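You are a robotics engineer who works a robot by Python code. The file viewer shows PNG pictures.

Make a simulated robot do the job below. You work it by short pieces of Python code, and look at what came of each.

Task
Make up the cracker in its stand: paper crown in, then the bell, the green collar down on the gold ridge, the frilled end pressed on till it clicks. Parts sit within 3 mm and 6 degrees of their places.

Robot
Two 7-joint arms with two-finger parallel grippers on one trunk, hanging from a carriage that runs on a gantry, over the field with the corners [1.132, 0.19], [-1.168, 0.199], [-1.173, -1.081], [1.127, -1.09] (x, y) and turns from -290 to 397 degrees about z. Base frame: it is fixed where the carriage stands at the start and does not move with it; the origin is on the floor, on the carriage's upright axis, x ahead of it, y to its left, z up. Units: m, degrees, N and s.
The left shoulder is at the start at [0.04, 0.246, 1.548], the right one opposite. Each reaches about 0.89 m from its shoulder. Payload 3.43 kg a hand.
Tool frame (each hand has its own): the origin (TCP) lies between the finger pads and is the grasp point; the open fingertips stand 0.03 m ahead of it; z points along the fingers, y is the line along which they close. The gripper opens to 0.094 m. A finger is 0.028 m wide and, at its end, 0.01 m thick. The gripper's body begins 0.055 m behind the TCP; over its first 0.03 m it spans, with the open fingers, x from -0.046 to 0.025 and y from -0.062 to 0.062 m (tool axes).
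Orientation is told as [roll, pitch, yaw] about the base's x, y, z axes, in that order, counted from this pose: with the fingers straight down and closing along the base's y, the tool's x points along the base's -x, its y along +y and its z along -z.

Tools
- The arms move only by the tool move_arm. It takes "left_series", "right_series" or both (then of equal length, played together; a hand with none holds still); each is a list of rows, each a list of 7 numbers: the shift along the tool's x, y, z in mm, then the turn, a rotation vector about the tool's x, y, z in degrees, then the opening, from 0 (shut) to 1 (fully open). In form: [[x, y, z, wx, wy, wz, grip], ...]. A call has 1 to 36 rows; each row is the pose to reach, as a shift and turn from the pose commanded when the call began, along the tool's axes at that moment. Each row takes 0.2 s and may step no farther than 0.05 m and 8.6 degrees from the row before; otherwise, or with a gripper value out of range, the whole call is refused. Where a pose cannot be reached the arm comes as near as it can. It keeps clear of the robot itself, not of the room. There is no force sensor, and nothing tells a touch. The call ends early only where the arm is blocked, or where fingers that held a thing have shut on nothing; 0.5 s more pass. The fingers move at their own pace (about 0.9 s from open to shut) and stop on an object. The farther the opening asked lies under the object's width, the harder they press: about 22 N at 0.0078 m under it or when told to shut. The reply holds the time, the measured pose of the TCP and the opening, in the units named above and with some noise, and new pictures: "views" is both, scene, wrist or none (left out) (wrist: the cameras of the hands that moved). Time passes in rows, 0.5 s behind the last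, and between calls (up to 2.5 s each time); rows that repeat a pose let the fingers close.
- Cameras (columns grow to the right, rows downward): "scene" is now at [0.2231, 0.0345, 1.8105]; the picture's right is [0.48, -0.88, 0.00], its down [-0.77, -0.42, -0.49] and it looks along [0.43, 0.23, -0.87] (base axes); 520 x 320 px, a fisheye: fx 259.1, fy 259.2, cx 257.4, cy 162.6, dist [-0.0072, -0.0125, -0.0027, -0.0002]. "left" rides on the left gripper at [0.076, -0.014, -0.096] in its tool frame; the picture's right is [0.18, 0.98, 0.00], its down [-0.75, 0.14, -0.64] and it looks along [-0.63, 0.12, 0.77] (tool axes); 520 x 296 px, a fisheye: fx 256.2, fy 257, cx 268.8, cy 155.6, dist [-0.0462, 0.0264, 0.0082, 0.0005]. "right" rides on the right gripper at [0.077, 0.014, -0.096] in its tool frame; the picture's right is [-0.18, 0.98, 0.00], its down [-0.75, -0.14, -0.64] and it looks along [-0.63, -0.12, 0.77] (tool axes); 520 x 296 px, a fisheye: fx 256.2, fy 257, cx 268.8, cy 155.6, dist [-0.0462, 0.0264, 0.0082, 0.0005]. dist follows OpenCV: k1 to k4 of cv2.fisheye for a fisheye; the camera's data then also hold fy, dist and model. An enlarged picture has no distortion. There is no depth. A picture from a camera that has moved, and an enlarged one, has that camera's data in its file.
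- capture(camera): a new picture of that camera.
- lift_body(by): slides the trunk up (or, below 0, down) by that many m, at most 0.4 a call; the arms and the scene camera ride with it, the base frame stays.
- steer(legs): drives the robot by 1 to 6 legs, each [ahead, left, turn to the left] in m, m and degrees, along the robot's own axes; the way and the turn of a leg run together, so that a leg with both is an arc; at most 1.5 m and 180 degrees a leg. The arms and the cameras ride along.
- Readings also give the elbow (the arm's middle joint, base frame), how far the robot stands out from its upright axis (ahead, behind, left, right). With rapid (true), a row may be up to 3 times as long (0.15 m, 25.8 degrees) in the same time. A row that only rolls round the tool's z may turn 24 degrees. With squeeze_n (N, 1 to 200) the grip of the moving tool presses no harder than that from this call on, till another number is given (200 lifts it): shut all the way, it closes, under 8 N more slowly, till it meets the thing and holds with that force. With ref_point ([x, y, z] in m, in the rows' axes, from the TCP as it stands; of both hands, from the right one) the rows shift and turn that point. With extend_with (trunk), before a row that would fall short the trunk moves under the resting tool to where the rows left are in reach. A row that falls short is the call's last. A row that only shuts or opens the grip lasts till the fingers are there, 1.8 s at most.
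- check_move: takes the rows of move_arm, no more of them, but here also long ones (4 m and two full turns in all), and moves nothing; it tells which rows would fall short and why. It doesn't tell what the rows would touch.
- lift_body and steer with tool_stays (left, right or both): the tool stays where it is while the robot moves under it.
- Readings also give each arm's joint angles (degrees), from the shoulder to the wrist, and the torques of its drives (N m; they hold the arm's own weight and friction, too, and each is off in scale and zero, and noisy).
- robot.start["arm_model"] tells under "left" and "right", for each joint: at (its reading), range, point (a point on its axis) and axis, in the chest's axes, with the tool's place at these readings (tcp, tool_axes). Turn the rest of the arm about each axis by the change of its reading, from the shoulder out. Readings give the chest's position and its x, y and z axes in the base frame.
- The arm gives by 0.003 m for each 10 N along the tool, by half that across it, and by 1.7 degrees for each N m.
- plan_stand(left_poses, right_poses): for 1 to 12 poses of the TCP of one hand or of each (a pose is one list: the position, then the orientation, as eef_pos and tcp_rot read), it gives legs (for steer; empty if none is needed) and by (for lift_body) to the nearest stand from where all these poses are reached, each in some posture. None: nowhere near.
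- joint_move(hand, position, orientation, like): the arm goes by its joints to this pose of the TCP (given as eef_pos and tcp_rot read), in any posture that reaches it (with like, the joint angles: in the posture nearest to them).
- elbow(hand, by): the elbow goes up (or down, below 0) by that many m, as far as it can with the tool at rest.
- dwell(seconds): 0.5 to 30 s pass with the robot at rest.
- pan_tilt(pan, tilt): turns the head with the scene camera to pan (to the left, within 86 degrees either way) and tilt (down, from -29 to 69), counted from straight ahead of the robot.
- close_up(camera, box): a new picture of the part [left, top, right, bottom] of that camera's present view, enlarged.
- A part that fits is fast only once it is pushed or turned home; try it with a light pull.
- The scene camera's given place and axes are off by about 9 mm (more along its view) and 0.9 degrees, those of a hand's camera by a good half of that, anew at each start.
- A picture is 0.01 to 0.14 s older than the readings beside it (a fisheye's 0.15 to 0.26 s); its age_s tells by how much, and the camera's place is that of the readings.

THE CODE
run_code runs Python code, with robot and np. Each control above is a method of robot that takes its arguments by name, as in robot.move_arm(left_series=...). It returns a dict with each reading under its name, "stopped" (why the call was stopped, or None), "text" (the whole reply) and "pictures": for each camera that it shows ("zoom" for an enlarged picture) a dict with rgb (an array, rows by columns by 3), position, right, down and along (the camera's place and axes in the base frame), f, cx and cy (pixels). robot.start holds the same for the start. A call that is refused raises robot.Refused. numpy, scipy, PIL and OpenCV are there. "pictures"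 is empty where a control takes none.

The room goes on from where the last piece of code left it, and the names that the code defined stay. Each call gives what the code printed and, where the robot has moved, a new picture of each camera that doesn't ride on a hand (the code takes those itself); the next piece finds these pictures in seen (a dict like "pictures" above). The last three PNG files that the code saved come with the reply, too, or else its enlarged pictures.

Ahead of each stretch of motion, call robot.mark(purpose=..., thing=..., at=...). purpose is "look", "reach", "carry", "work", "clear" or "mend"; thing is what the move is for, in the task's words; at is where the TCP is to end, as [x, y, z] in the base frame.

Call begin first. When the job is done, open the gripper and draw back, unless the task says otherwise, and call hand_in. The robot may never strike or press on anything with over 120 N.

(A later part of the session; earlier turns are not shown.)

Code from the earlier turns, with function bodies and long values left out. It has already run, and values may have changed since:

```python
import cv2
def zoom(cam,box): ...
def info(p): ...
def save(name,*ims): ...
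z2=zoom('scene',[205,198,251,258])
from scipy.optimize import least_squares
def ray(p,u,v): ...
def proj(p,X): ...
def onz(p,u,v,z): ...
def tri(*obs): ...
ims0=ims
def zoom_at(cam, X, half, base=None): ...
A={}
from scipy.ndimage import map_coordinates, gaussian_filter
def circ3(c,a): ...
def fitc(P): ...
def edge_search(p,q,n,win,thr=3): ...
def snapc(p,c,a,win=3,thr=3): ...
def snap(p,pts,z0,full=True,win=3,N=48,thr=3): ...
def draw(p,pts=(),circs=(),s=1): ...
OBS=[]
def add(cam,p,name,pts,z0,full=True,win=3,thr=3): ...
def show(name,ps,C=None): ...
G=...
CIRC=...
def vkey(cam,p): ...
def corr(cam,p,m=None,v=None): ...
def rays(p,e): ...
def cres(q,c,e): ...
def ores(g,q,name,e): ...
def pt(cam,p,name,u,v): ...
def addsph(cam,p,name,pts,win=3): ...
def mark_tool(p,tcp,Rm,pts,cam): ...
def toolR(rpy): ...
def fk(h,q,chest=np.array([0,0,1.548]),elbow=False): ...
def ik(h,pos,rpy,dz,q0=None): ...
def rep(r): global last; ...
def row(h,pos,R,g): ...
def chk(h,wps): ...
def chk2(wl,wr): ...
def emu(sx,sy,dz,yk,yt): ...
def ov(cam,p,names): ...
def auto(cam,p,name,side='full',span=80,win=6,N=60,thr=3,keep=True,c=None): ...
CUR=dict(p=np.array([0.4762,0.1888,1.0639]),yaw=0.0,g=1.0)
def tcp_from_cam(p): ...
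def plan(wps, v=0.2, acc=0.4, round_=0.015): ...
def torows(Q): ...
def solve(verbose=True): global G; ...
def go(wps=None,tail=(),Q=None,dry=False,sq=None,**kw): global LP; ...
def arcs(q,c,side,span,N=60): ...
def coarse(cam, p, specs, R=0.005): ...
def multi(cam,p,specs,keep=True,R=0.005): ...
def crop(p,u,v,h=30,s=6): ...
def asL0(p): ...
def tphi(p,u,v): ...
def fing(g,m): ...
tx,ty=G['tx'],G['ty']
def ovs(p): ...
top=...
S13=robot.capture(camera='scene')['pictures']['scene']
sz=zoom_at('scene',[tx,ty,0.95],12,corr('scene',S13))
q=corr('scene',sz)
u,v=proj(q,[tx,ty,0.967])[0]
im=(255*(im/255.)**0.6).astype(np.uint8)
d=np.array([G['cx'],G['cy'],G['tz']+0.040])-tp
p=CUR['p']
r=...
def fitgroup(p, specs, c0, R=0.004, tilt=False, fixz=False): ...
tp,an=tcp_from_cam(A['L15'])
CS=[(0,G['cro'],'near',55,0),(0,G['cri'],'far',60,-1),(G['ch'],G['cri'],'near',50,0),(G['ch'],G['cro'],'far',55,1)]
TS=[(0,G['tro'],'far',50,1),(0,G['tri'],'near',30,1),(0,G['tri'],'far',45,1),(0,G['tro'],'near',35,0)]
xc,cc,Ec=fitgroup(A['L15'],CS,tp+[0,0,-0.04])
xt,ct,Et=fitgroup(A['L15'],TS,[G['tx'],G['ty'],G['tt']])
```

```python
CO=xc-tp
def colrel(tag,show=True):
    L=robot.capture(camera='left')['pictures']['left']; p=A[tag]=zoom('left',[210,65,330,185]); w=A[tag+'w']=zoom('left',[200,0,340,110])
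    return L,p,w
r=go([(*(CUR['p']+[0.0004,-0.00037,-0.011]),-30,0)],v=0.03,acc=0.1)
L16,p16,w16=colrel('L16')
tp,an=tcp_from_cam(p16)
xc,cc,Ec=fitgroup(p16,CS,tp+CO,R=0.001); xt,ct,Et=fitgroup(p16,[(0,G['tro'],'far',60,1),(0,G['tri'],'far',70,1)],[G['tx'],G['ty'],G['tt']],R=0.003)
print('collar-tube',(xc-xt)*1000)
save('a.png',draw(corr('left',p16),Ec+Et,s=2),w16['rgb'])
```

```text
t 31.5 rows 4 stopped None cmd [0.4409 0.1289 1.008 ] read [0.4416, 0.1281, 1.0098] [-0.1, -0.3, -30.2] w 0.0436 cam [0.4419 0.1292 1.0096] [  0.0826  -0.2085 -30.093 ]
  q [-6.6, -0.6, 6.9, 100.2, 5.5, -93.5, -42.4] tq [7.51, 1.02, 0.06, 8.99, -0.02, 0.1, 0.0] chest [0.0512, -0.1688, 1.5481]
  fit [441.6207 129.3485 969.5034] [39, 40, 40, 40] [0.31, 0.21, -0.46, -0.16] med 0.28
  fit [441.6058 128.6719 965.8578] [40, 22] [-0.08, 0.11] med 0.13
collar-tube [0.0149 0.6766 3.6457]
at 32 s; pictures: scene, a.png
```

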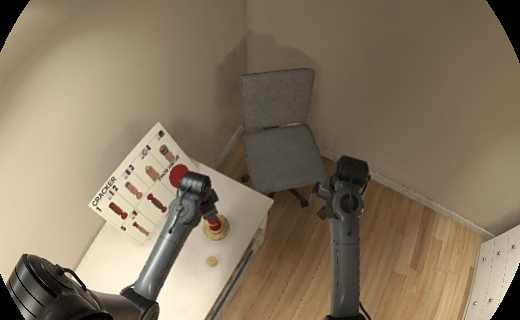

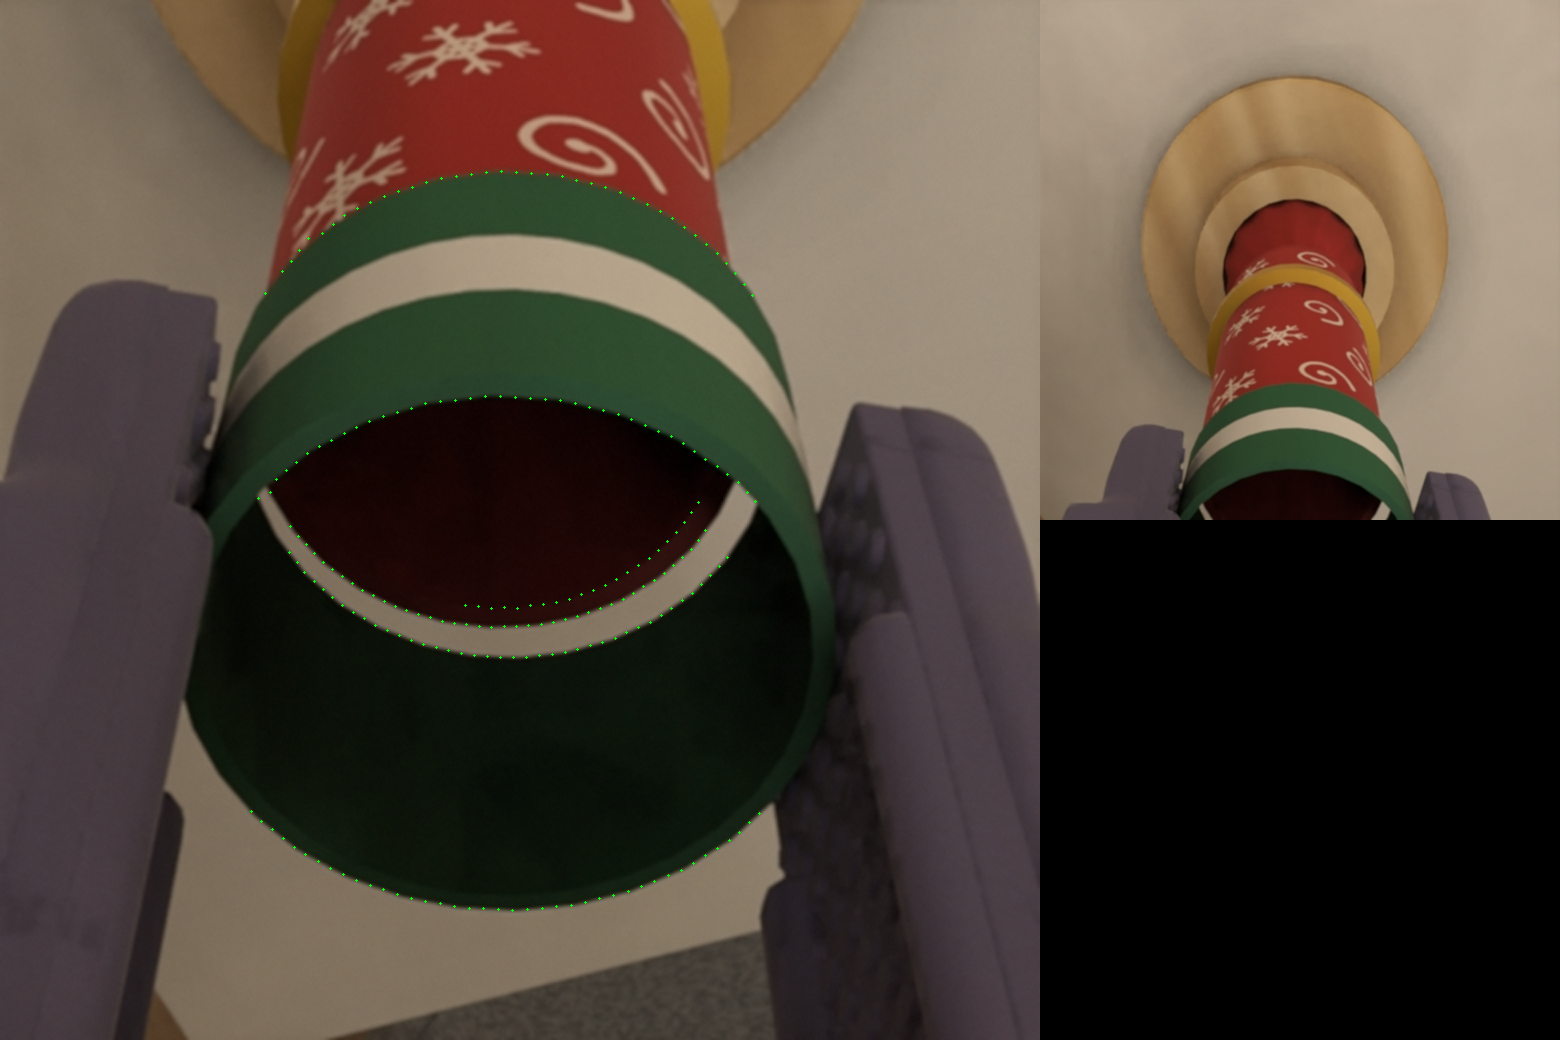

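```python
def fitmulti(items,c0,R=0.003):
    # items: list of (picture, specs) taken from the same pose
    p0,sp0=items[0]; d=coarse('left',p0,[([c0[0],c0[1],c0[2]+dz,r],s,sp,pol) for dz,r,s,sp,pol in sp0],R); x=np.array(c0,float)+d[:3]
    q0=corr('left',p0); S=[(dict(p,**{k:q0[k] for k in('position','right','down','along')}),sp) for p,sps in items for sp in sps]
    for win in(6,3.5,2.5):
        Es=[snapc(q,np.r_[x[:2],x[2]+dz,r],arcs(q,x,s,sp,80),win,2) for q,(dz,r,s,sp,pol) in S]
        fs=lambda y:[cres(q,np.r_[y[:2],y[2]+sp[0],sp[1]],e)*q['f'] for (q,sp),e in zip(S,Es) if len(e)]
        x=least_squares(lambda y:np.concatenate(fs(y)),x,loss='cauchy',f_scale=0.6,x_scale=1e-3).x
    print('  fit',x*1000,[len(e) for e in Es],[round(float(np.median(r)),2) for r in fs(x)],'med',np.median(np.abs(np.concatenate(fs(x)))).round(2)); return x
OBS[:]=[o for o in OBS if not((o[1] is A['L15'] or o[1] is A['L15w']) and o[2]=='tube_i')]
auto('left',A['L15'],'tube_o','near',35,win=3); auto('left',A['L15w'],'ridge','near',100,win=4); auto('left',A['L8w'],'ridge','near',100,win=4)
auto('left',p16,'tube_o','far',60,win=6); auto('left',w16,'ridge','near',100,win=5); auto('left',w16,'st_t',[(60,130),(-130,-60)],win=5)
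solve(); print(tcp_from_cam(A['L15']),tcp_from_cam(p16))
for p,w in((A['L15'],A['L15w']),(p16,w16)):
    tp,an=tcp_from_cam(p); xc=fitmulti([(p,CS)],tp+CO,0.001)
    xt=fitmulti([(p,[(0,G['tro'],'far',50,1)]),(w,[(G['gz']-G['tt'],G['gr'],'near',100,0)])],[G['tx'],G['ty'],G['tt']])
    print('collar-tube',(xc-xt)*1000,(xc-[G['tx'],G['ty'],G['tt']])*1000)
```

```text
tube_o 29 / 30 [0.4416 0.1294 0.9672 0.0198] med px 0.13
ridge 22 / 30 [0.4407 0.1294 0.9027 0.0236] med px 0.7
ridge 23 / 30 [0.4406 0.1295 0.9027 0.0236] med px 0.64
tube_o 30 / 30 [0.4407 0.129  0.9672 0.0198] med px 0.11
ridge 18 / 30 [0.4405 0.1295 0.9027 0.0236] med px 0.69
st_t 34 / 36 [0.4413 0.129  0.8114 0.0547] med px 0.26
cost 154.04576680051545
tz=800.6±1.0  tx=441.5±0.5  ty=129.4±0.4  tt=967.4±0.8  tro=19.8±0.1  tri=17.8±0.1  cx=478.3±0.6  cy=281.3±0.5  ch=29.8±0.1  cro=22.1±0.1  cri=20.5±0.1  kx=528.1±0.6  ky=53.5±0.5  kh=54.0±0.3  kr=14.8±0.1  sh=10.5±0.3  sr=54.7±0.2  bx=354.5±0.5  by=179.7±0.4  br=12.8±0.1  ex=337.5±0.7  ey=253.5±1.1  eh=62.7±3.1  qx=659.5±1.2  qy=-20.1±1.0  hx=311.1±0.9  hy=70.3±1.7  hh=9.9±2.3  gz=901.0±0.9  gr=23.6±0.1  ax=622.8±1.3  ay=334.0±1.3  fw=13.8±0.1  fz=30.1±0.3  fy=48.1±0.1
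left mount [ 3.1344 -0.8876 -8.9998] [ 0.5088 -0.3383  0.23  ]
[(29, 's', 'bell', 0.81), (39, 'l', 'ridge', 2.73), (46, 'l', 'bell', 1.24), (84, 'l', 'ridge', 1.22), (85, 'l', 'ridge', 1.58), (87, 'l', 'ridge', 0.93)]
(array([0.4417, 0.1296, 1.02  ]), array([ -0.0244,  -0.235 , -30.0071])) (array([0.4427, 0.1296, 1.0099]), array([ -0.0066,  -0.1208, -30.0854]))
  fit [441.3473 129.674  979.9554] [40, 40, 40, 40] [0.28, 0.25, -0.43, -0.2] med 0.33
  fit [441.2422 129.4668 967.7889] [40, 35] [0.02, -0.28] med 0.23
collar-tube [ 0.1051  0.2072 12.1665] [-0.1573  0.3182 12.58  ]
  fit [442.3704 129.7073 969.7827] [38, 40, 40, 40] [0.35, 0.09, -0.71, -0.09] med 0.28
  fit [441.3033 129.3635 967.6599] [40, 31] [-0.0, -0.23] med 0.17
collar-tube [1.0671 0.3438 2.1229] [0.8659 0.3516 2.4073]
at 32 s; pictures: none, as the robot has not moved
```

```python
OBS[:]=[o for i,o in enumerate(OBS) if i not in(84,85,87)]
solve(False)
def same(p,q0): return dict(p,**{k:q0[k] for k in('position','right','down','along')})
q15=corr('left',A['L15']); tp15,_=tcp_from_cam(A['L15'])
xc15=fitmulti([(A['L15'],CS)],tp15+CO,0.001)
xt15=fitmulti([(A['L15'],[(0,G['tro'],'far',50,1),(0,G['tri'],'far',45,1),(0,G['tro'],'near',35,0)])],[G['tx'],G['ty'],G['tt']])
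print('L15 collar-tube',(xc15-xt15)*1000)
def feat(p,s): 
    im=p['rgb'].astype(float); return gaussian_filter(im[...,1]/(im[...,0]+5),s)
def samp(im,u): return map_coordinates(im,[u[:,1],u[:,0]],order=1,mode='nearest')
def track(w,zr=(-0.058,-0.008),x0=None,rim=None,span=62):
    # tube top centre as seen with the L15 camera pose
    az=np.arctan2(*(q15['position'][:2]-xt15[:2])[::-1]); a,z=np.meshgrid(az+np.radians(np.linspace(-span,span,120)),np.linspace(*zr,80))
    P=np.c_[0.0199*np.cos(a.ravel()),0.0199*np.sin(a.ravel()),z.ravel()]; x=np.array(x0,float); qw=same(w,q15)
    for s in(4,2,1):
        ref=samp(feat(A['L15w'],s),proj(same(A['L15w'],q15),P+xt15)); ref=(ref-ref.mean())/ref.std(); sc=np.linalg.norm(xt15+[0,0,-.03]-q15['position'])/np.linalg.norm(x+[0,0,-.03]-q15['position'])*w['f']/A['L15w']['f']; im=feat(w,s*sc)
        def f(y):
            v=samp(im,proj(qw,P+y)); r=(v-v.mean())/v.std()-ref
            return r if rim is None else np.r_[r,3*cres(same(rim[0],q15),np.r_[y,G['tro']],rim[1])*rim[0]['f']]
        x=least_squares(f,x,x_scale=1e-3,diff_step=1e-5).x
    print('   track rms',np.sqrt(np.mean(f(x)**2)).round(3)); return x
e16=[o[3] for o in OBS if o[1] is p16][0]
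for rim in(None,(p16,e16)):
    x=track(w16,x0=xt15+[0,0,0.011],rim=rim); print('L16 collar-tube',(xc15-x)*1000)
# cross-check on view L8, where the whole rim is seen
x=track(A['L8w'],x0=xt15+[-0.0015,0.0025,0.0265]); q8=corr('left',A['L8'])
x8=fitmulti([(A['L8'],[(0,G['tri'],'full',0,1),(0,G['tro'],'far',80,1)])],[G['tx'],G['ty'],G['tt']])
Rm=lambda q:np.stack([q['right'],q['down'],q['along']],1)
print('L8 pattern vs rim',(x-(q15['position']+Rm(q15)@Rm(q8).T@(x8-q8['position'])))*1000)
```

```text
fit [441.1606 129.697  980.2025] [40, 40, 40, 40] [0.29, 0.19, -0.56, -0.19] med 0.32
  fit [441.5519 129.3211 967.1908] [40, 40, 39] [-0.16, 0.12, -0.01] med 0.15
L15 collar-tube [-0.3913  0.3759 13.0117]
   track rms 0.214
L16 collar-tube [0.2004 0.6307 3.4824]
   track rms 0.215
L16 collar-tube [0.2474 0.6195 3.3434]
   track rms 0.128
  fit [441.5844 129.3125 967.1111] [80, 40] [0.0, -0.14] med 0.16
L8 pattern vs rim [ 0.4196 -0.2282 -1.0529]
at 32 s; pictures: none, as the robot has not moved
```

```python
FW=np.array([np.cos(np.radians(-30)),np.sin(np.radians(-30)),0]); LF=np.array([-FW[1],FW[0],0])
r=go(Q=np.array([[*(CUR['p']-0.00065*LF-0.0001*FW+[0,0,z]),-30,0] for z in(-0.0007,-0.0012)]))
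L17,p17,w17=colrel('L17')
x=track(w17,x0=xc15-[0,0,0.002]); d=(xc15-x)*1000; print('fw,left,z',d@FW,d@LF,d[2])
save('a.png',cv2.resize(p17['rgb'],None,fx=2,fy=2,interpolation=cv2.INTER_CUBIC))
```

```text
t 32.0 rows 2 stopped None cmd [0.4405 0.1284 1.0068] read [0.4416, 0.1279, 1.0081] [-0.1, -0.2, -30.2] w 0.0436 cam [0.4413 0.1302 1.0096] [ -0.0035  -0.2172 -30.0031]
  q [-6.6, -0.6, 6.9, 100.1, 5.5, -93.3, -42.4] tq [8.3, 0.48, 0.31, 8.62, -0.06, 0.08, 0.01] chest [0.0512, -0.1688, 1.5481]
   track rms 0.302
fw,left,z -0.4692816191021557 -0.06440893828409865 2.731871829621202
at 32 s; pictures: scene, a.png
```

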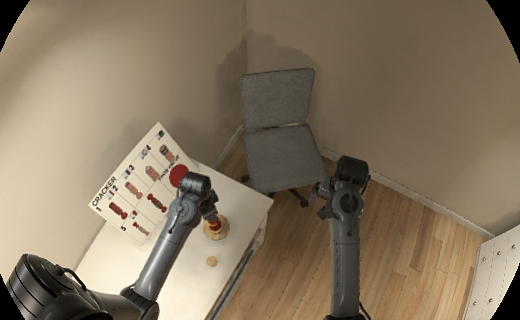

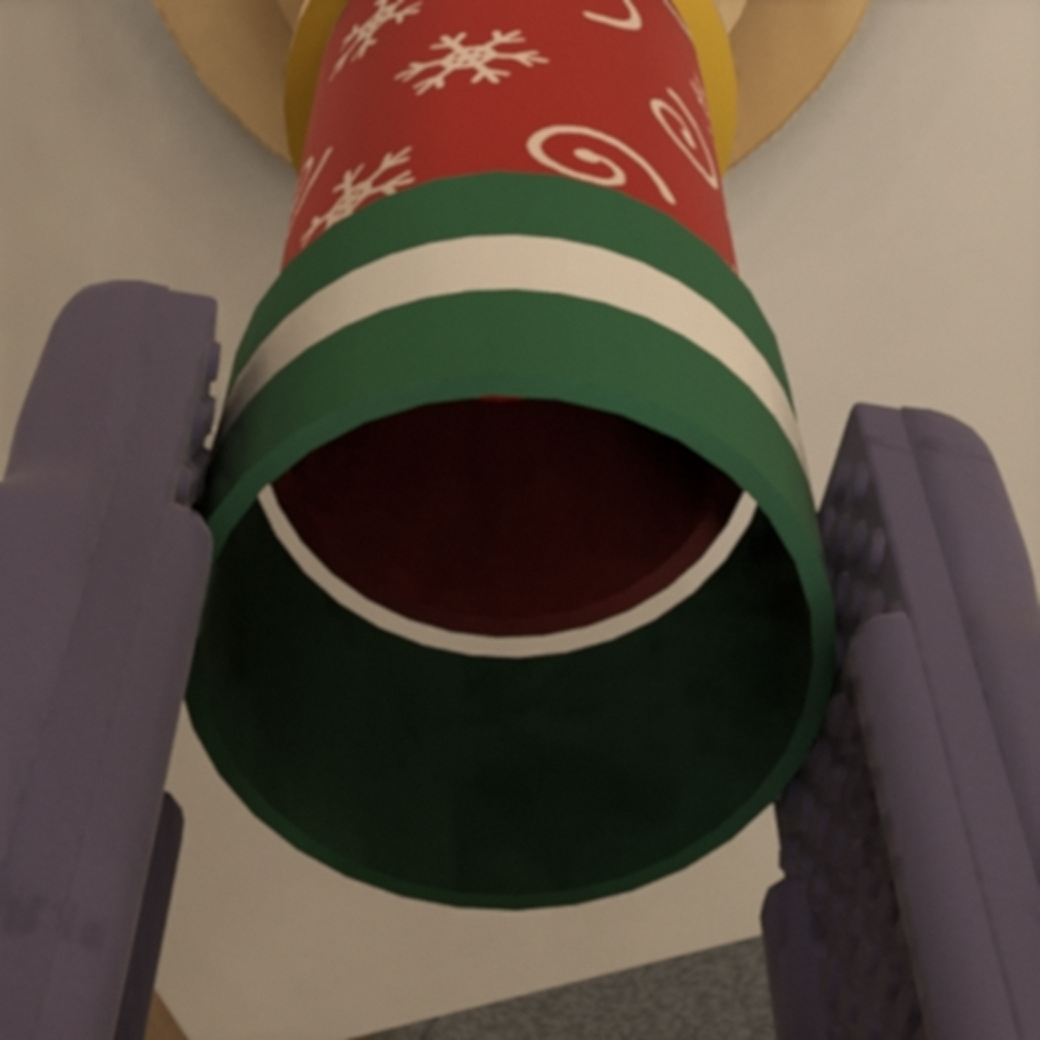

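```python
e17=auto('left',p17,'tube_o','far',62,win=8,keep=False)
def feat(p,s): 
    im=p['rgb'].astype(float); f=im[...,1]/(im[...,0]+5); return gaussian_filter(f,s)-gaussian_filter(f,s*3+3)
for nm,w,p,e in(('16',w16,p16,e16),('17',w17,p17,e17)):
    for zr,span in(((-0.058,-0.018),62),((-0.066,-0.018),80)):
        for rim in(None,(p,e)):
            x=track(w,zr,x0=xc15-[0,0,0.002],rim=rim,span=span); d=(xc15-x)*1000; print(nm,zr,rim is not None,'fw,left,z',(d@FW).round(2),(d@LF).round(2),d[2].round(2))
for p in(A['L15'],A['L15w'],p16,w16,p17,w17): print(p['position'],p['age_s'],p['f'],p['cx'],p['cy'])
```

```text
tube_o 15 / 30 [0.4425 0.1287 0.9671 0.0198] med px 0.53
   track rms 0.085
16 (-0.058, -0.018) False fw,left,z -0.08 0.71 3.19
   track rms 0.09
16 (-0.058, -0.018) True fw,left,z -0.15 0.7 3.39
   track rms 0.283
16 (-0.066, -0.018) False fw,left,z 0.22 0.74 2.28
   track rms 0.303
16 (-0.066, -0.018) True fw,left,z -0.04 0.69 3.18
   track rms 0.101
17 (-0.058, -0.018) False fw,left,z -0.42 -0.04 2.4
   track rms 0.458
17 (-0.058, -0.018) True fw,left,z 0.88 0.29 -1.69
   track rms 0.317
17 (-0.066, -0.018) False fw,left,z -0.01 0.03 1.18
   track rms 0.557
17 (-0.066, -0.018) True fw,left,z 0.75 0.23 -1.42
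[0.3695 0.1539 1.1162] 0.206 1033.9 254.2 394.9
[0.3695 0.1539 1.1162] 0.206 791.3 255.2 619.4
[0.3696 0.1525 1.1052] 0.185 1033.9 254.2 394.9
[0.3696 0.1525 1.1052] 0.185 791.3 255.2 619.4
[0.369  0.1535 1.1052] 0.183 1033.9 254.2 394.9
[0.369  0.1535 1.1052] 0.183 791.3 255.2 619.4
at 32 s; pictures: none, as the robot has not moved
```

```python
L18,p18,w18=colrel('L18'); print(p18['position'],p18['age_s'])
x=track(w18,(-0.058,-0.018),x0=xc15-[0,0,0.002]); d=(xc15-x)*1000; print('fw,left,z',d@FW,d@LF,d[2])
q=same(p18,q15); e18=snapc(q,np.r_[x,G['tro']],arcs(q,x,'far',62),3,5)
x=track(w18,(-0.058,-0.018),x0=x,rim=(p18,e18)); d=(xc15-x)*1000; print(len(e18),'fw,left,z',d@FW,d@LF,d[2])
o,dr=ray(q,250,200.5)
for zc_ in(0.935,0.949):
    c=x+[0,0,zc_-0.967]; print(zc_,'ray distance from axis point',np.linalg.norm(np.cross(c-o,dr)))
save('a.png',p17['rgb'],p18['rgb'])
```

```text
[0.369  0.1535 1.1052] 0.183
   track rms 0.099
fw,left,z -0.4237698567459838 -0.038531850540653674 2.40915364170724
   track rms 0.103
30 fw,left,z -0.46899073956243026 -0.05044575155349817 2.551025642569038
0.935 ray distance from axis point 0.0131109848459931
0.949 ray distance from axis point 0.006362156632370482
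at 32 s; pictures: a.png
```

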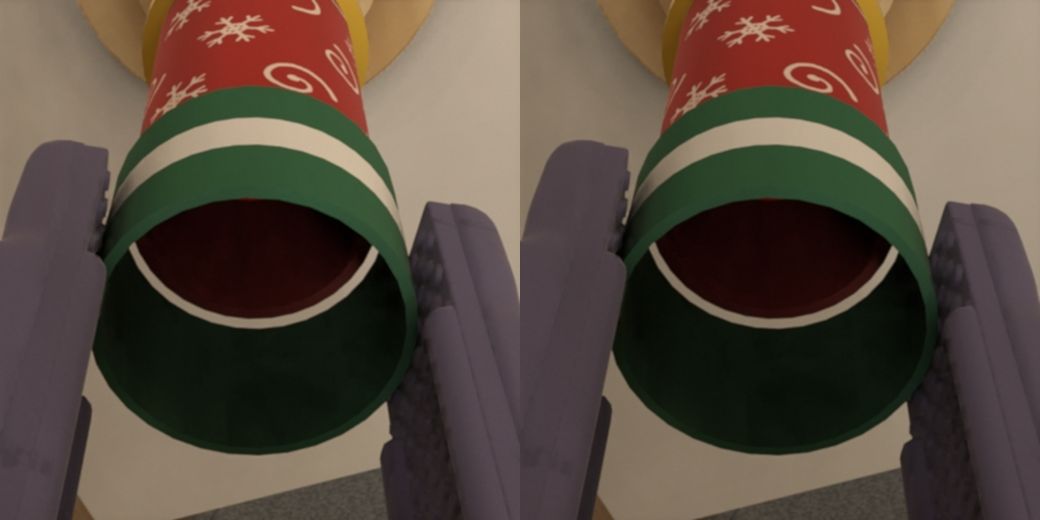

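```python
r=go(Q=np.array([[*(CUR['p']+0.00015*FW+[0,0,z]),-30,0] for z in(-0.001,-0.0025,-0.004,-0.0055,-0.007)]))
L19,p19,w19=colrel('L19')
x=track(w19,(-0.058,-0.024),x0=xc15+[0,0,0.005]); d=(xc15-x)*1000; print('fw,left,z',d@FW,d@LF,d[2])
save('a.png',p17['rgb'],p19['rgb'],w19['rgb'])
```

```text
t 33.3 rows 5 stopped None cmd [0.4406 0.1283 0.9998] read [0.4409, 0.128, 1.0022] [-0.1, -0.2, -30.2] w 0.0436 cam [0.4411 0.1298 1.0027] [  0.0251  -0.1989 -29.9862]
  q [-6.6, -0.7, 7.0, 98.9, 5.4, -92.2, -42.4] tq [7.92, 0.72, 0.32, 8.97, -0.07, 0.03, -0.07] chest [0.0512, -0.1688, 1.5481]
   track rms 0.181
fw,left,z -0.7242862025463739 -0.7119908137314327 -4.712209830813774
at 33 s; pictures: scene, a.png
```

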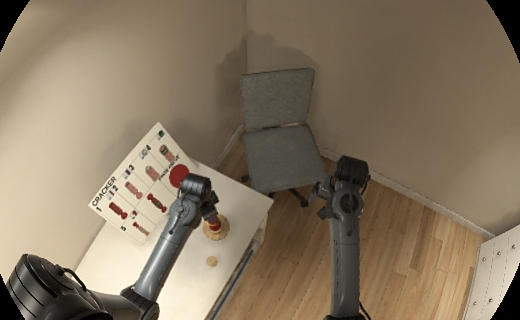

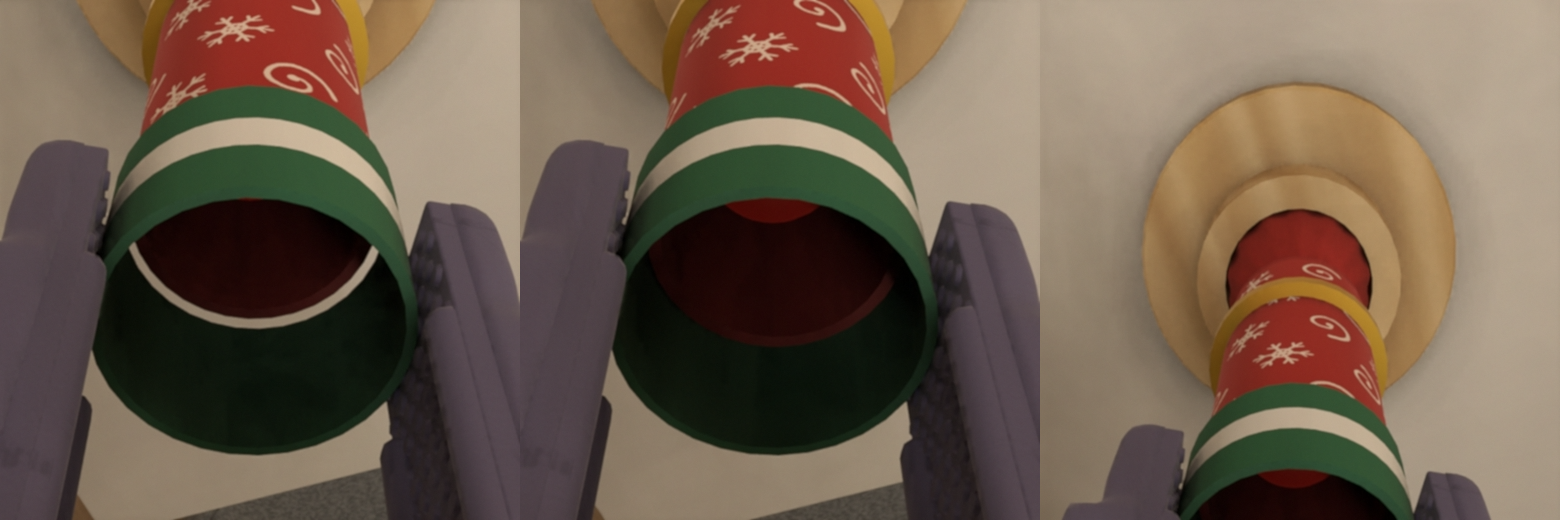

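```python
p=CUR['p']+0.0004*FW+0.0005*LF
r=go([(*(p+[0,0,-0.004]),-30,0),(*(p+[0,0,-0.060]),-30,0)],v=0.05,acc=0.12,round_=0)
L20,p20,w20=colrel('L20'); A['L20t']=zoom('left',[200,100,340,240])
S20=robot.capture(camera='scene')['pictures']['scene']; sz=zoom_at('scene',[tx,ty,0.92],12,corr('scene',S20))
save('a.png',p20['rgb'],w20['rgb'],sz['rgb'])
```

```text
t 35.4 rows 9 stopped None cmd [0.4412 0.1286 0.9398] read [0.4422, 0.1282, 0.942] [-0.1, -0.2, -30.1] w 0.0436 cam [0.4424 0.1306 0.9441] [ -0.0471  -0.3106 -30.0353]
  q [-4.9, -1.4, 8.2, 88.0, 4.4, -82.8, -42.7] tq [7.96, 0.75, 0.62, 8.45, -0.1, 0.03, -0.08] chest [0.0512, -0.1688, 1.5482]
at 35 s; pictures: scene, a.png
```

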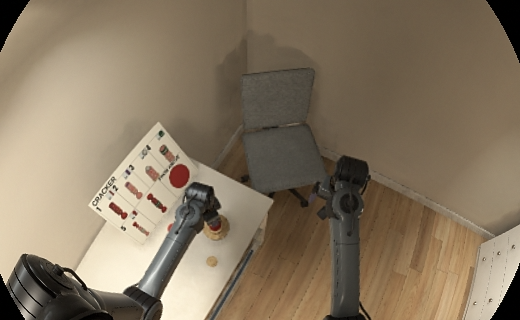

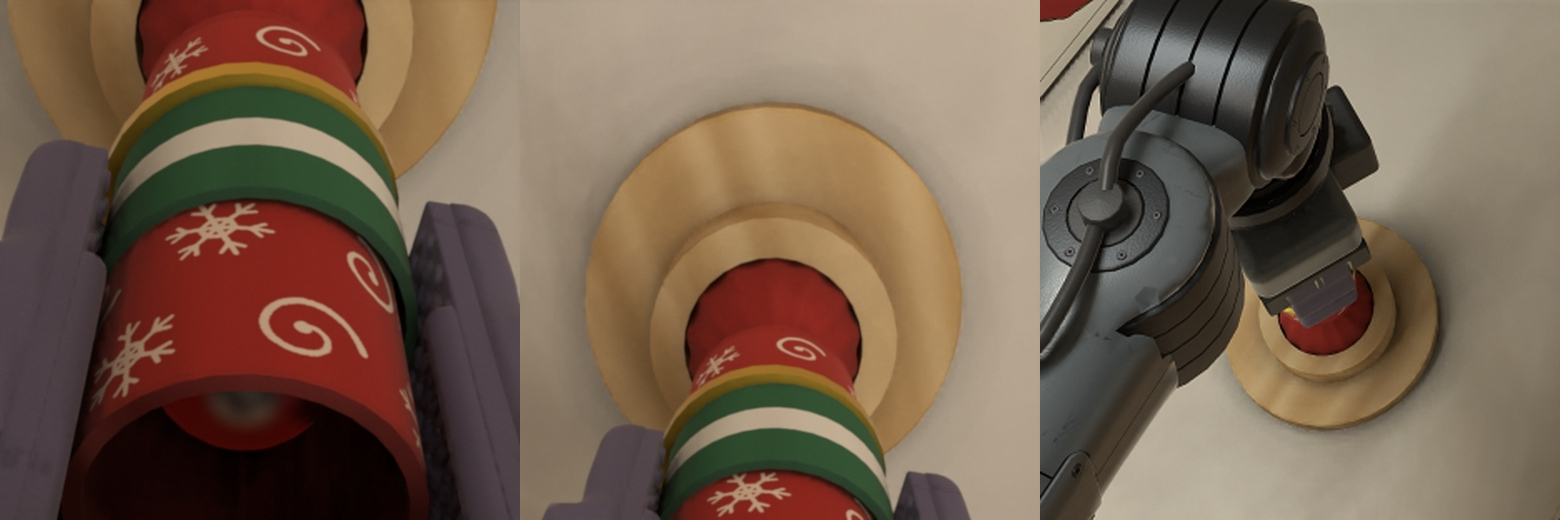

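```python
tp,an=tcp_from_cam(p20); xc=fitmulti([(p20,[(0,G['cro'],'near',55,0),(G['ch'],G['cro'],'near',60,0)])],tp+CO,0.001)
xt=fitmulti([(A['L20t'],[(0,G['tri'],'near',80,1),(0,G['tro'],'near',60,0)])],[G['tx'],G['ty'],G['tt']])
print((tp+CO-xt)*1000,(xc-xt)*1000,'ridge',G['gz']-G['tt'],G['gr'])
q=corr('left',p20); print(snap(q,[(135,112),(170,88),(210,75),(255,72),(300,77),(340,93),(372,120)],(tp+CO)[2],False)[1],tp+CO)
# frilled end
multi('left',A['L10c'],[('col_b','near',60,1),('col_i','full',0,1)])
addsph('left',A['L10'],'bell',[(165,210),(215,158),(270,146),(330,160),(380,210),(393,270),(360,362),(270,397),(200,375)],win=3) if False else None
add('left',A['L9e2'],'cap',[(385,147),(310,118),(230,137),(160,203),(110,280),(102,350),(140,420)],.81,False,win=5)
add('left',A['L10e2'],'cap',[(385,177),(340,134),(280,124),(190,155),(115,222),(72,310),(85,390),(130,434)],.81,False,win=5)
add('scene',z2,'cap',[(160,400),(175,413),(195,416),(215,407),(228,390),(230,372)],.81,False,win=3)
add('scene',A['S2e'],'cap',[(170,273),(190,285),(210,287),(232,278),(248,260),(253,240),(248,222)],.81,False,win=3)
solve()
save('a.png',*[draw(corr(c,p),[o[3] for o in OBS if o[1] is p and o[2]=='cap'],[np.array(CIRC['cap'](G)),np.array([G['ex'],G['ey'],G['tz'],.0175])]) for c,p in(('left',A['L9e2']),('left',A['L10e2']),('left',A['L3_st']))])
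```

```text
fit [441.8648 130.7124 904.3778] [40, 37] [0.01, -0.04] med 0.2
  fit [441.5192 130.1724 967.84  ] [40, 39] [-0.11, 0.13] med 0.18
[  0.4567   0.5733 -63.7475] [  0.3456   0.54   -63.4622] ridge -0.0643991148021561 0.023651254110514313
[0.4442 0.1291 0.9041 0.0265] [0.442  0.1307 0.9041]
col_b 30 / 30 [0.4782 0.2819 0.8007 0.0221] med px 0.08
col_i 38 / 60 [0.4784 0.282  0.8305 0.0205] med px 0.06
left cap 13 [0.3432 0.2479 0.81   0.0195]
left cap 18 [0.3415 0.2475 0.81   0.0194]
scene cap 22 [0.3242 0.2624 0.81   0.0198]
scene cap 16 [0.3238 0.2623 0.81   0.0209]
cost 102.11685062673466
tz=800.7±1.0  tx=441.6±0.5  ty=129.4±0.3  tt=967.1±0.7  tro=19.8±0.1  tri=17.8±0.1  cx=478.2±0.6  cy=281.2±0.4  ch=29.8±0.1  cro=22.1±0.1  cri=20.5±0.1  kx=528.3±0.6  ky=53.5±0.5  kh=53.9±0.3  kr=14.8±0.1  sh=10.7±0.3  sr=54.7±0.1  bx=354.3±0.5  by=179.8±0.4  br=12.9±0.0  ex=337.7±0.6  ey=252.9±0.5  eh=61.5±1.9  qx=659.6±1.1  qy=-20.0±1.0  hx=311.3±0.9  hy=70.0±1.7  hh=10.0±2.3  gz=902.7±0.8  gr=23.7±0.1  ax=622.6±1.3  ay=334.1±1.3  fw=13.8±0.1  fz=30.1±0.3  fy=48.1±0.1  ecz=11.0±0.9  ecr=19.9±0.1
left mount [ 3.2818 -0.8003 -9.0434] [ 0.5387 -0.3935  0.2426]
[(29, 's', 'bell', 0.81), (38, 'l', 'ridge', 0.95), (46, 'l', 'bell', 1.29), (89, 'l', 'cap', 1.03)]
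at 35 s; pictures: a.png
```

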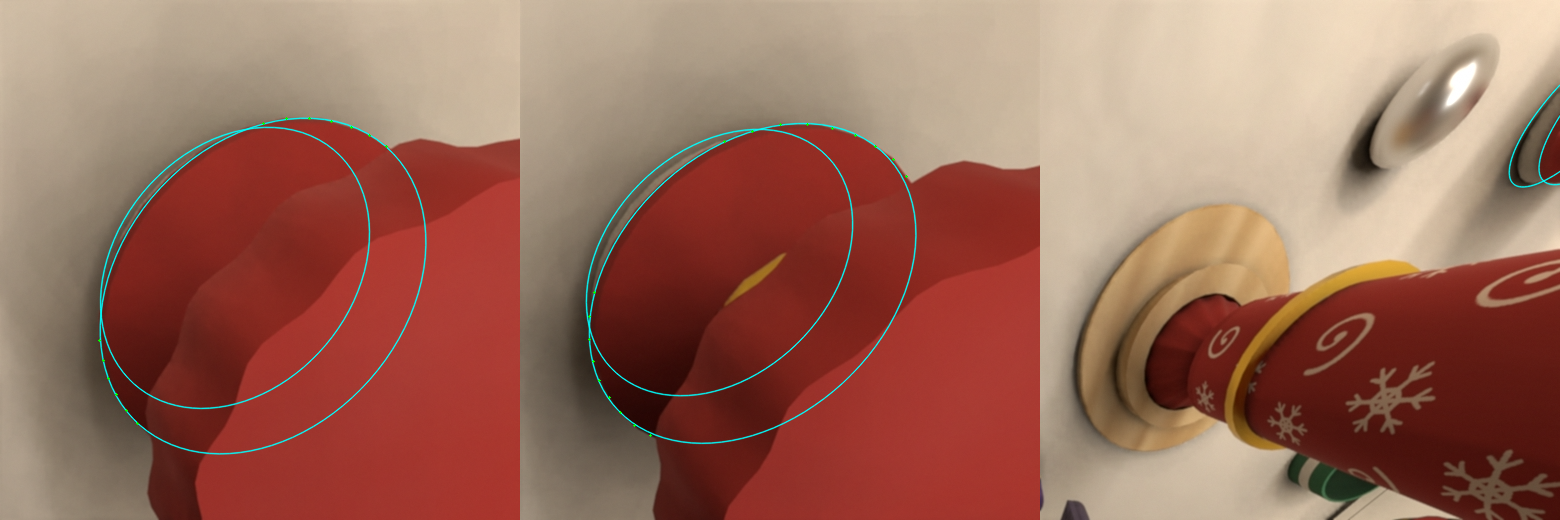

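```python
ex,ey=G['ex'],G['ey']
def zr_fit(p,pts):
    q=corr('left',p); s=least_squares(lambda x:cres(q,np.array([ex,ey,x[0],x[1]]),np.array(pts,float))*q['f'],[0.85,0.025],x_scale=1e-3); return (s.x-[G['tz'],0])*1000,np.abs(s.fun).mean().round(1)
print('top',zr_fit(A['L9e'],top[1:-1]),'band',zr_fit(A['L9e'],[(248,201),(205,222),(170,250),(140,285),(124,325),(123,357)]))
print('top',zr_fit(A['L10e'],[(127,415),(145,447),(175,461),(220,461),(272,444),(325,412),(370,372),(391,325),(388,282),(356,255),(300,250),(240,267),(185,300)]),'band',zr_fit(A['L10e'],[(273,230),(228,229),(185,250),(140,283),(112,320),(101,350),(103,378)]))
p=CUR['p'].copy()
robot.mark(purpose='clear',thing='green collar',at=[tx,ty,1.02])
r=go(Q=np.array([[p[0],p[1],p[2]-0.0008,-30,0],[p[0],p[1],p[2]-0.0008,-30,0.72],[p[0],p[1],p[2]-0.0008,-30,0.72]]))
assert r['left_grip_width']>0.06
robot.mark(purpose='reach',thing='frilled end',at=[ex,ey,0.87])
r=go([(p[0],p[1],1.022,-30,0.75),(0.385,0.196,1.015,-30,0.75),(ex-.001,ey,0.96,-30,0.75),(ex-.001,ey,0.905,-30,0.75)],round_=0.012)
L21=robot.capture(camera='left')['pictures']['left']; A['L21']=zoom_at('left',[ex,ey,0.84],65,corr('left',L21)); A['L21s']=zoom('left',[0,60,180,240])
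S21=robot.capture(camera='scene')['pictures']['scene']; sz=A['S21']=zoom_at('scene',[tx,ty,0.92],12,corr('scene',S21))
save('a.png',cv2.resize(L21['rgb'],None,fx=1.75,fy=1.75),sz['rgb']); save('b.png',ov('left',A['L21'],['cap']),A['L21s']['rgb'])
```

```text
top (array([67.2361, 23.3742]), np.float64(1.3)) band (array([52.2988, 24.164 ]), np.float64(0.8))
top (array([66.3327, 23.693 ]), np.float64(0.8)) band (array([50.3003, 23.5919]), np.float64(0.7))
t 36.4 rows 3 stopped None cmd [0.4412 0.1286 0.939 ] read [0.4419, 0.1269, 0.941] [-0.1, -0.2, -30.1] w 0.0678 cam [0.4427 0.1295 0.9405] [ -0.2289  -0.3622 -30.0309]
  q [-5.0, -1.5, 8.2, 87.7, 4.4, -82.4, -42.7] tq [7.59, 1.32, -0.11, 8.96, 0.0, -0.06, -0.04] chest [0.0512, -0.1688, 1.5481]
t 39.0 rows 11 stopped None cmd [0.3367 0.2529 0.905 ] read [0.3379, 0.2563, 0.9072] [-0.1, -0.2, -30.1] w 0.0708 cam [0.3381 0.2572 0.9067] [  0.0132  -0.2234 -29.9582]
  q [-9.6, -7.2, 35.6, 88.7, 0.2, -76.7, -66.5] tq [4.24, 2.94, -0.16, 8.68, 0.06, 0.04, 0.02] chest [0.0512, -0.1688, 1.5476]
at 39 s; pictures: scene, a.png, b.png
```

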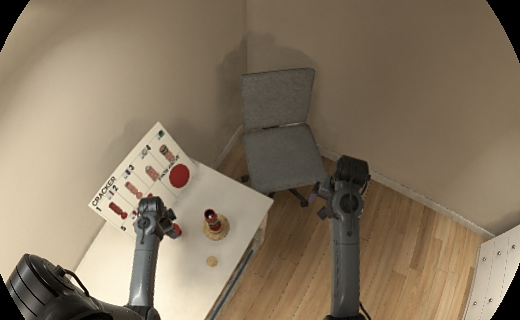

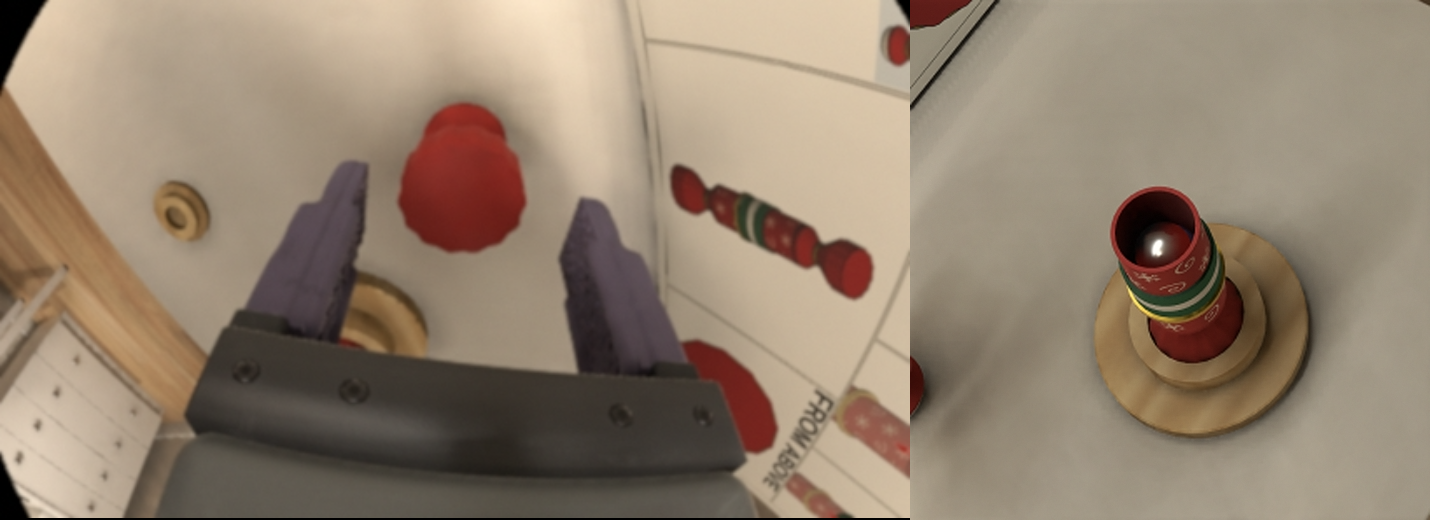

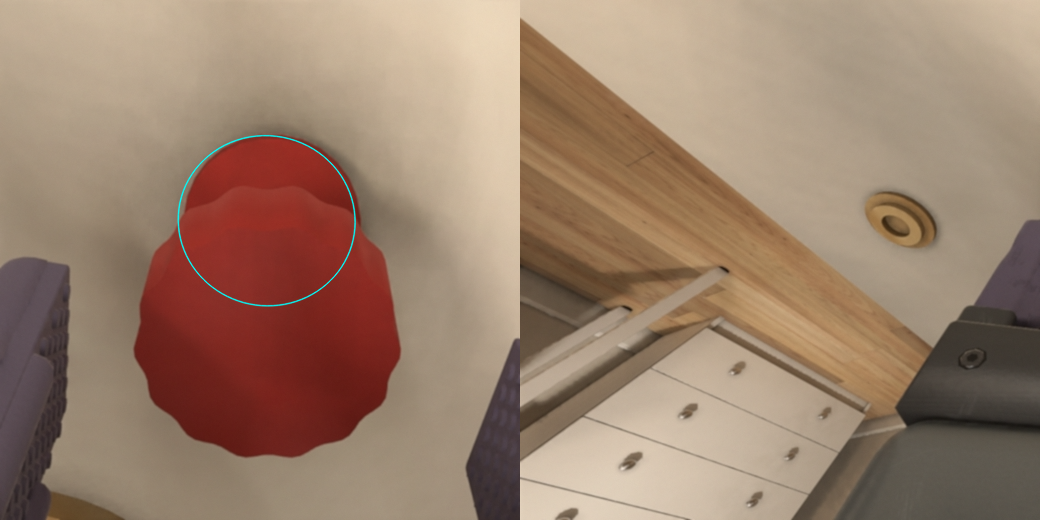

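```python
def redness(p):
    if '_r' not in p:
        im=gaussian_filter(p['rgb'].astype(float),(0.6,0.6,0)); p['_r']=im
    return p['_r']
def sil(cam,p,c,a,win=14):
    q=corr(cam,p); u=proj(q,circ3(c,a)); n=proj(q,circ3(np.array(c)+[0,0,0,1e-4],a))-u; n/=np.linalg.norm(n,axis=1)[:,None]
    return edge_search(p,u,n,win,8)
def fres(q,c,e):
    d=rays(q,e); o=q['position']; P=o+d*((c[2]-o[2])/d[:,2])[:,None]; a=np.arctan2(P[:,1]-c[1],P[:,0]-c[0])
    rr=c[3]+c[4]*np.cos(16*a)+c[5]*np.sin(16*a); X=np.c_[c[0]+rr*np.cos(a),c[1]+rr*np.sin(a),0*a+c[2]]
    n=np.cross(X-o,np.c_[-np.sin(a),np.cos(a),0*a]); n/=np.linalg.norm(n,axis=1)[:,None]; return (n*d).sum(1)
_ores=ores if '_ores' not in globals() else _ores
def ores(g,q,name,e): return fres(q,CIRC[name](g),e) if name.startswith('frill') else _ores(g,q,name,e)
G.update(eh=0.0665,er=0.0235,ea=0.,eb=0.,ebz=0.051)
CIRC['frill']=lambda g:[g['ex'],g['ey'],g['tz']+g['eh'],g['er'],g['ea'],g['eb']]
CIRC['frillb']=lambda g:[g['ex'],g['ey'],g['tz']+g['ebz'],g['er'],g['ea'],g['eb']]
OBS[:]=[o for o in OBS if o[2] not in('endt','frill','frillb') and not(o[2]=='cap' and o[0]=='left')]
for p in(A['L9e2'],A['L10e2']): auto('left',p,'cap',[(105,145),(215,255)],win=5)
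A['L21b']=zoom_at('left',[ex,ey,0.81],35,corr('left',L21)); auto('left',A['L21b'],'cap','near',80,win=14)
for cam,p,nm,side,span,win in[('left',A['L21'],'frill','far',80,12),('left',A['L21'],'frillb','near',72,8),('left',A['L9e'],'frill','far',85,9),('left',A['L10e'],'frill','far',85,9),('scene',z2,'frill','far',90,3),('left',ims0[0],'frill','far',90,5)]:
    c=np.array(CIRC[nm](G))[:4]; a=arcs(corr(cam,p),c,side,span,200)
    if nm=='frillb': a=np.r_[a[:18],a[-18:]]
    OBS.append((cam,p,nm,sil(cam,p,c,a,win)))
pt('left',A['L21s'],'hold',381,222) if False else None
solve(); print(tcp_from_cam(A['L21']))
save('a.png',*[draw(corr('left',p),[o[3] for o in OBS if o[1] is p]) for p in(A['L21'],A['L21b'],A['L10e'])])
```

```text
cap 19 / 20 [0.3377 0.2528 0.8117 0.0199] med px 0.35
cap 18 / 20 [0.3377 0.2529 0.8117 0.0199] med px 0.45
cap 29 / 30 [0.338  0.2542 0.8117 0.0199] med px 0.42
cost 205.43318241331104
tz=800.6±0.9  tx=441.6±0.5  ty=129.4±0.3  tt=967.2±0.7  tro=19.8±0.1  tri=17.8±0.0  cx=478.2±0.5  cy=281.3±0.4  ch=29.8±0.1  cro=22.1±0.1  cri=20.5±0.1  kx=528.3±0.6  ky=53.5±0.5  kh=54.0±0.3  kr=14.8±0.1  sh=10.8±0.3  sr=54.7±0.1  bx=354.3±0.4  by=180.0±0.4  br=12.9±0.0  ex=337.8±0.5  ey=253.2±0.4  eh=66.1±0.3  qx=659.7±1.1  qy=-20.0±1.0  hx=311.2±0.9  hy=70.1±1.6  hh=10.2±2.3  gz=902.7±0.8  gr=23.7±0.1  ax=622.7±1.3  ay=334.2±1.3  fw=13.8±0.1  fz=30.1±0.3  fy=48.1±0.1  ecz=10.0±0.4  ecr=19.8±0.1  er=23.7±0.1  ea=-0.0±0.0  eb=-0.1±0.0  ebz=53.2±0.6
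left mount [ 3.3024 -0.6966 -9.0126] [ 0.5788 -0.4031  0.2587]
[(27, 's', 'bell', 0.81), (36, 'l', 'ridge', 0.95), (44, 'l', 'bell', 1.31), (91, 'l', 'frill', 2.06), (92, 'l', 'frillb', 0.97), (93, 'l', 'frill', 2.53), (94, 'l', 'frill', 3.25), (96, 'l', 'frill', 1.32)]
(array([0.3379, 0.2564, 0.9066]), array([ -0.1143,  -0.1827, -29.962 ]))
at 39 s; pictures: a.png
```

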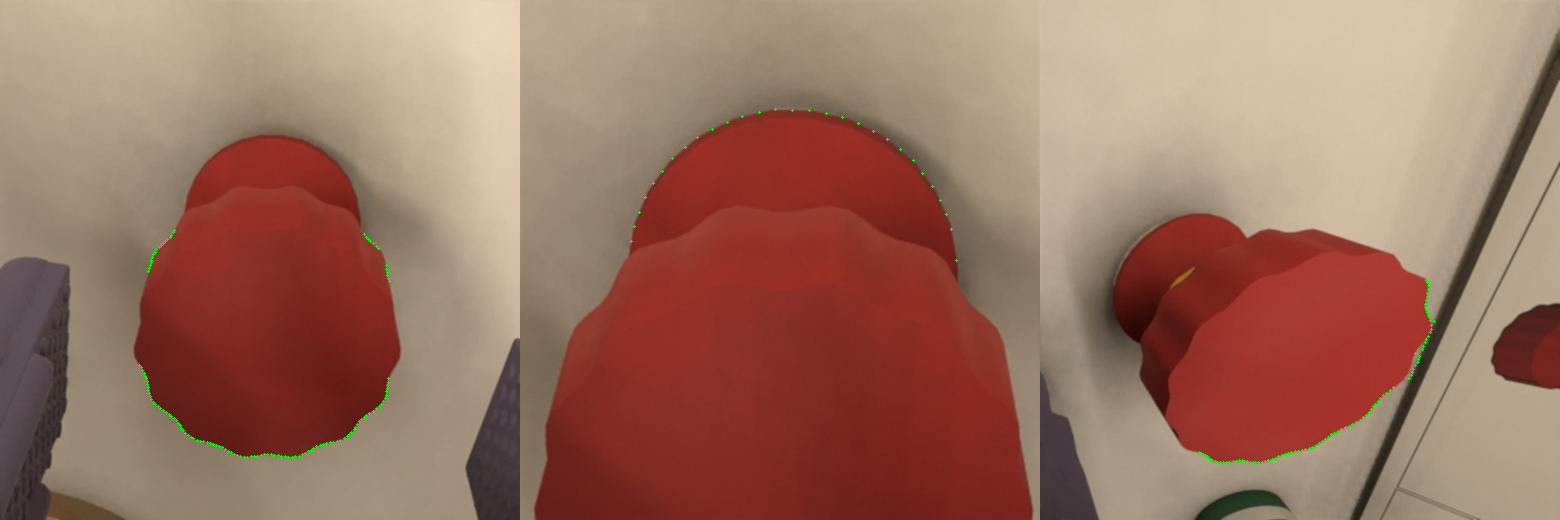

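```python
def fres(q,c,e):
    d=rays(q,e); o=q['position']; P=o+d*((c[2]-o[2])/d[:,2])[:,None]; a=np.arctan2(P[:,1]-c[1],P[:,0]-c[0])
    rr=c[3]+c[4]*np.cos(14*a)+c[5]*np.sin(14*a); X=np.c_[c[0]+rr*np.cos(a),c[1]+rr*np.sin(a),0*a+c[2]]
    n=np.cross(X-o,np.c_[-np.sin(a),np.cos(a),0*a]); n/=np.linalg.norm(n,axis=1)[:,None]; return (n*d).sum(1)
solve(); tp,an=tcp_from_cam(A['L21']); d=np.array([G['ex'],G['ey'],G['tz']+0.076])-tp; print(tp,an,d)
assert np.abs(d[:2]).max()<0.006
r=go([(*(CUR['p']+d),-30,0.66)],tail=[0],sq=22,v=0.07,acc=0.2)
L22=robot.capture(camera='left')['pictures']['left']; A['L22']=zoom('left',[200,50,340,190]); A['L22w']=zoom('left',[200,0,340,110]); A['L22s']=zoom('left',[190,150,290,220])
save('a.png',A['L22']['rgb'],A['L22w']['rgb'],cv2.resize(L22['rgb'],None,fx=1,fy=1))
```

```text
cost 115.71246911017477
tz=800.6±0.9  tx=441.6±0.5  ty=129.4±0.3  tt=967.1±0.7  tro=19.8±0.1  tri=17.8±0.0  cx=478.3±0.5  cy=281.3±0.4  ch=29.8±0.1  cro=22.1±0.1  cri=20.5±0.1  kx=528.3±0.6  ky=53.5±0.5  kh=54.0±0.3  kr=14.8±0.1  sh=10.7±0.3  sr=54.8±0.1  bx=354.3±0.4  by=179.9±0.4  br=12.9±0.0  ex=337.8±0.5  ey=253.2±0.4  eh=66.5±0.3  qx=659.7±1.1  qy=-20.0±1.0  hx=311.2±0.9  hy=70.0±1.6  hh=10.0±2.3  gz=902.6±0.8  gr=23.7±0.1  ax=622.7±1.3  ay=334.2±1.3  fw=13.8±0.1  fz=30.1±0.3  fy=48.1±0.1  ecz=9.9±0.4  ecr=19.9±0.1  er=23.4±0.1  ea=-0.1±0.0  eb=-0.5±0.0  ebz=49.4±0.4
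left mount [ 3.3108 -0.7225 -9.026 ] [ 0.5682 -0.4063  0.2595]
[(27, 's', 'bell', 0.82), (36, 'l', 'ridge', 0.96), (44, 'l', 'bell', 1.3), (92, 'l', 'frillb', 1.07), (94, 'l', 'frill', 1.82)]
[0.3378 0.2564 0.9066] [ -0.0842  -0.1844 -29.9646] [-0.     -0.0032 -0.03  ]
t 41.4 rows 5 stopped None cmd [0.3367 0.2497 0.875 ] read [0.3382, 0.2505, 0.8767] [-0.1, -0.2, -30.1] w 0.0469 cam [0.3381 0.2524 0.8774] [  0.0079  -0.2286 -30.0354]
  q [-8.5, -6.4, 35.1, 82.4, 0.3, -71.7, -65.8] tq [4.68, 3.01, 0.29, 8.09, -0.03, 0.01, 0.0] chest [0.0512, -0.1688, 1.5475]
at 41 s; pictures: scene, a.png
```

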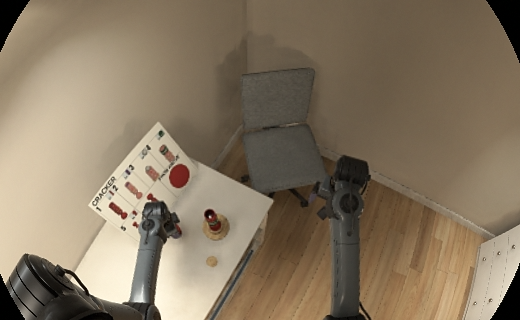

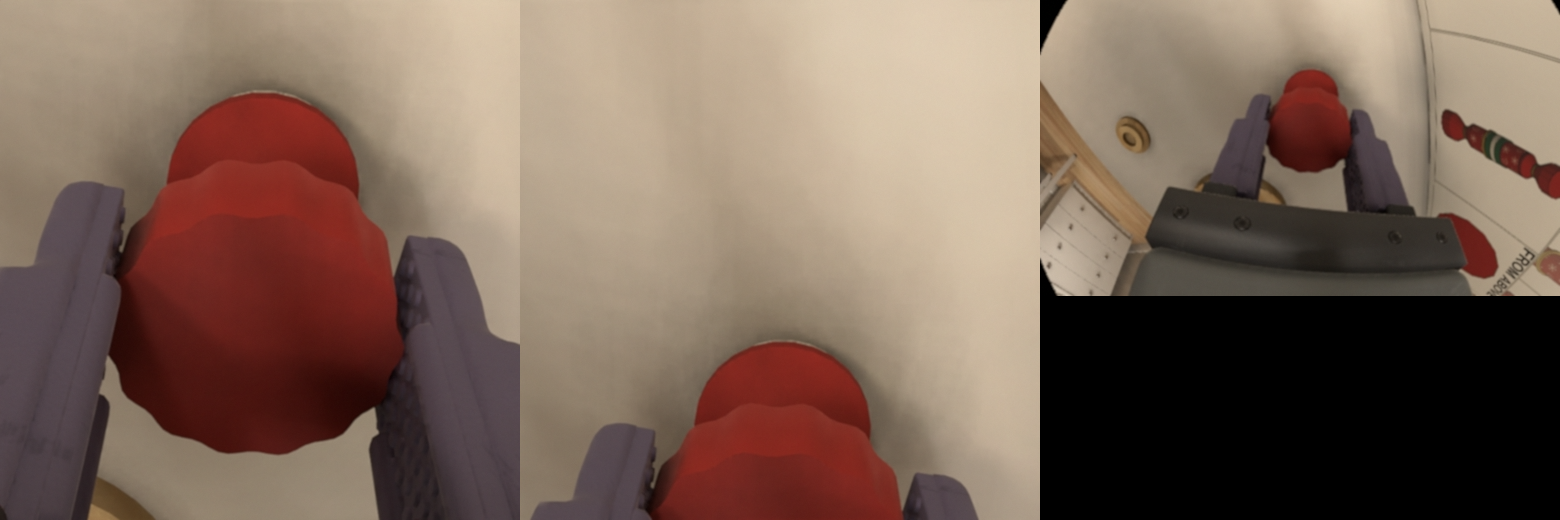

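```python
robot.mark(purpose='carry',thing='frilled end',at=[tx,ty,1.043])
p=CUR['p'].copy()
r=go([(p[0],p[1],0.96,-30,0),(0.395,0.184,1.061,-30,0),(0.4406,0.1287,1.061,-30,0),(0.4406,0.1287,1.052,-30,0)],round_=0.014)
L23=robot.capture(camera='left')['pictures']['left']; A['L23']=zoom('left',[200,50,340,190]); A['L23w']=zoom('left',[200,0,340,110]); A['L23z']=zoom('left',[235,45,305,105])
S23=robot.capture(camera='scene')['pictures']['scene']; sz=A['S23']=zoom_at('scene',[tx,ty,0.96],12,corr('scene',S23))
save('a.png',A['L23']['rgb'],A['L23z']['rgb'],sz['rgb'])
```

```text
t 43.8 rows 10 stopped None cmd [0.4406 0.1287 1.052 ] read [0.4417, 0.1266, 1.0542] [0.1, 0.1, -30.0] w 0.0469 cam [0.4424 0.128  1.0549] [  0.0815  -0.1004 -30.0353]
  q [-6.3, 0.8, 5.5, 106.8, 7.1, -100.8, -42.3] tq [7.47, 0.93, 0.54, 9.08, -0.03, 0.04, -0.06] chest [0.0512, -0.1688, 1.5474]
at 44 s; pictures: scene, a.png
```

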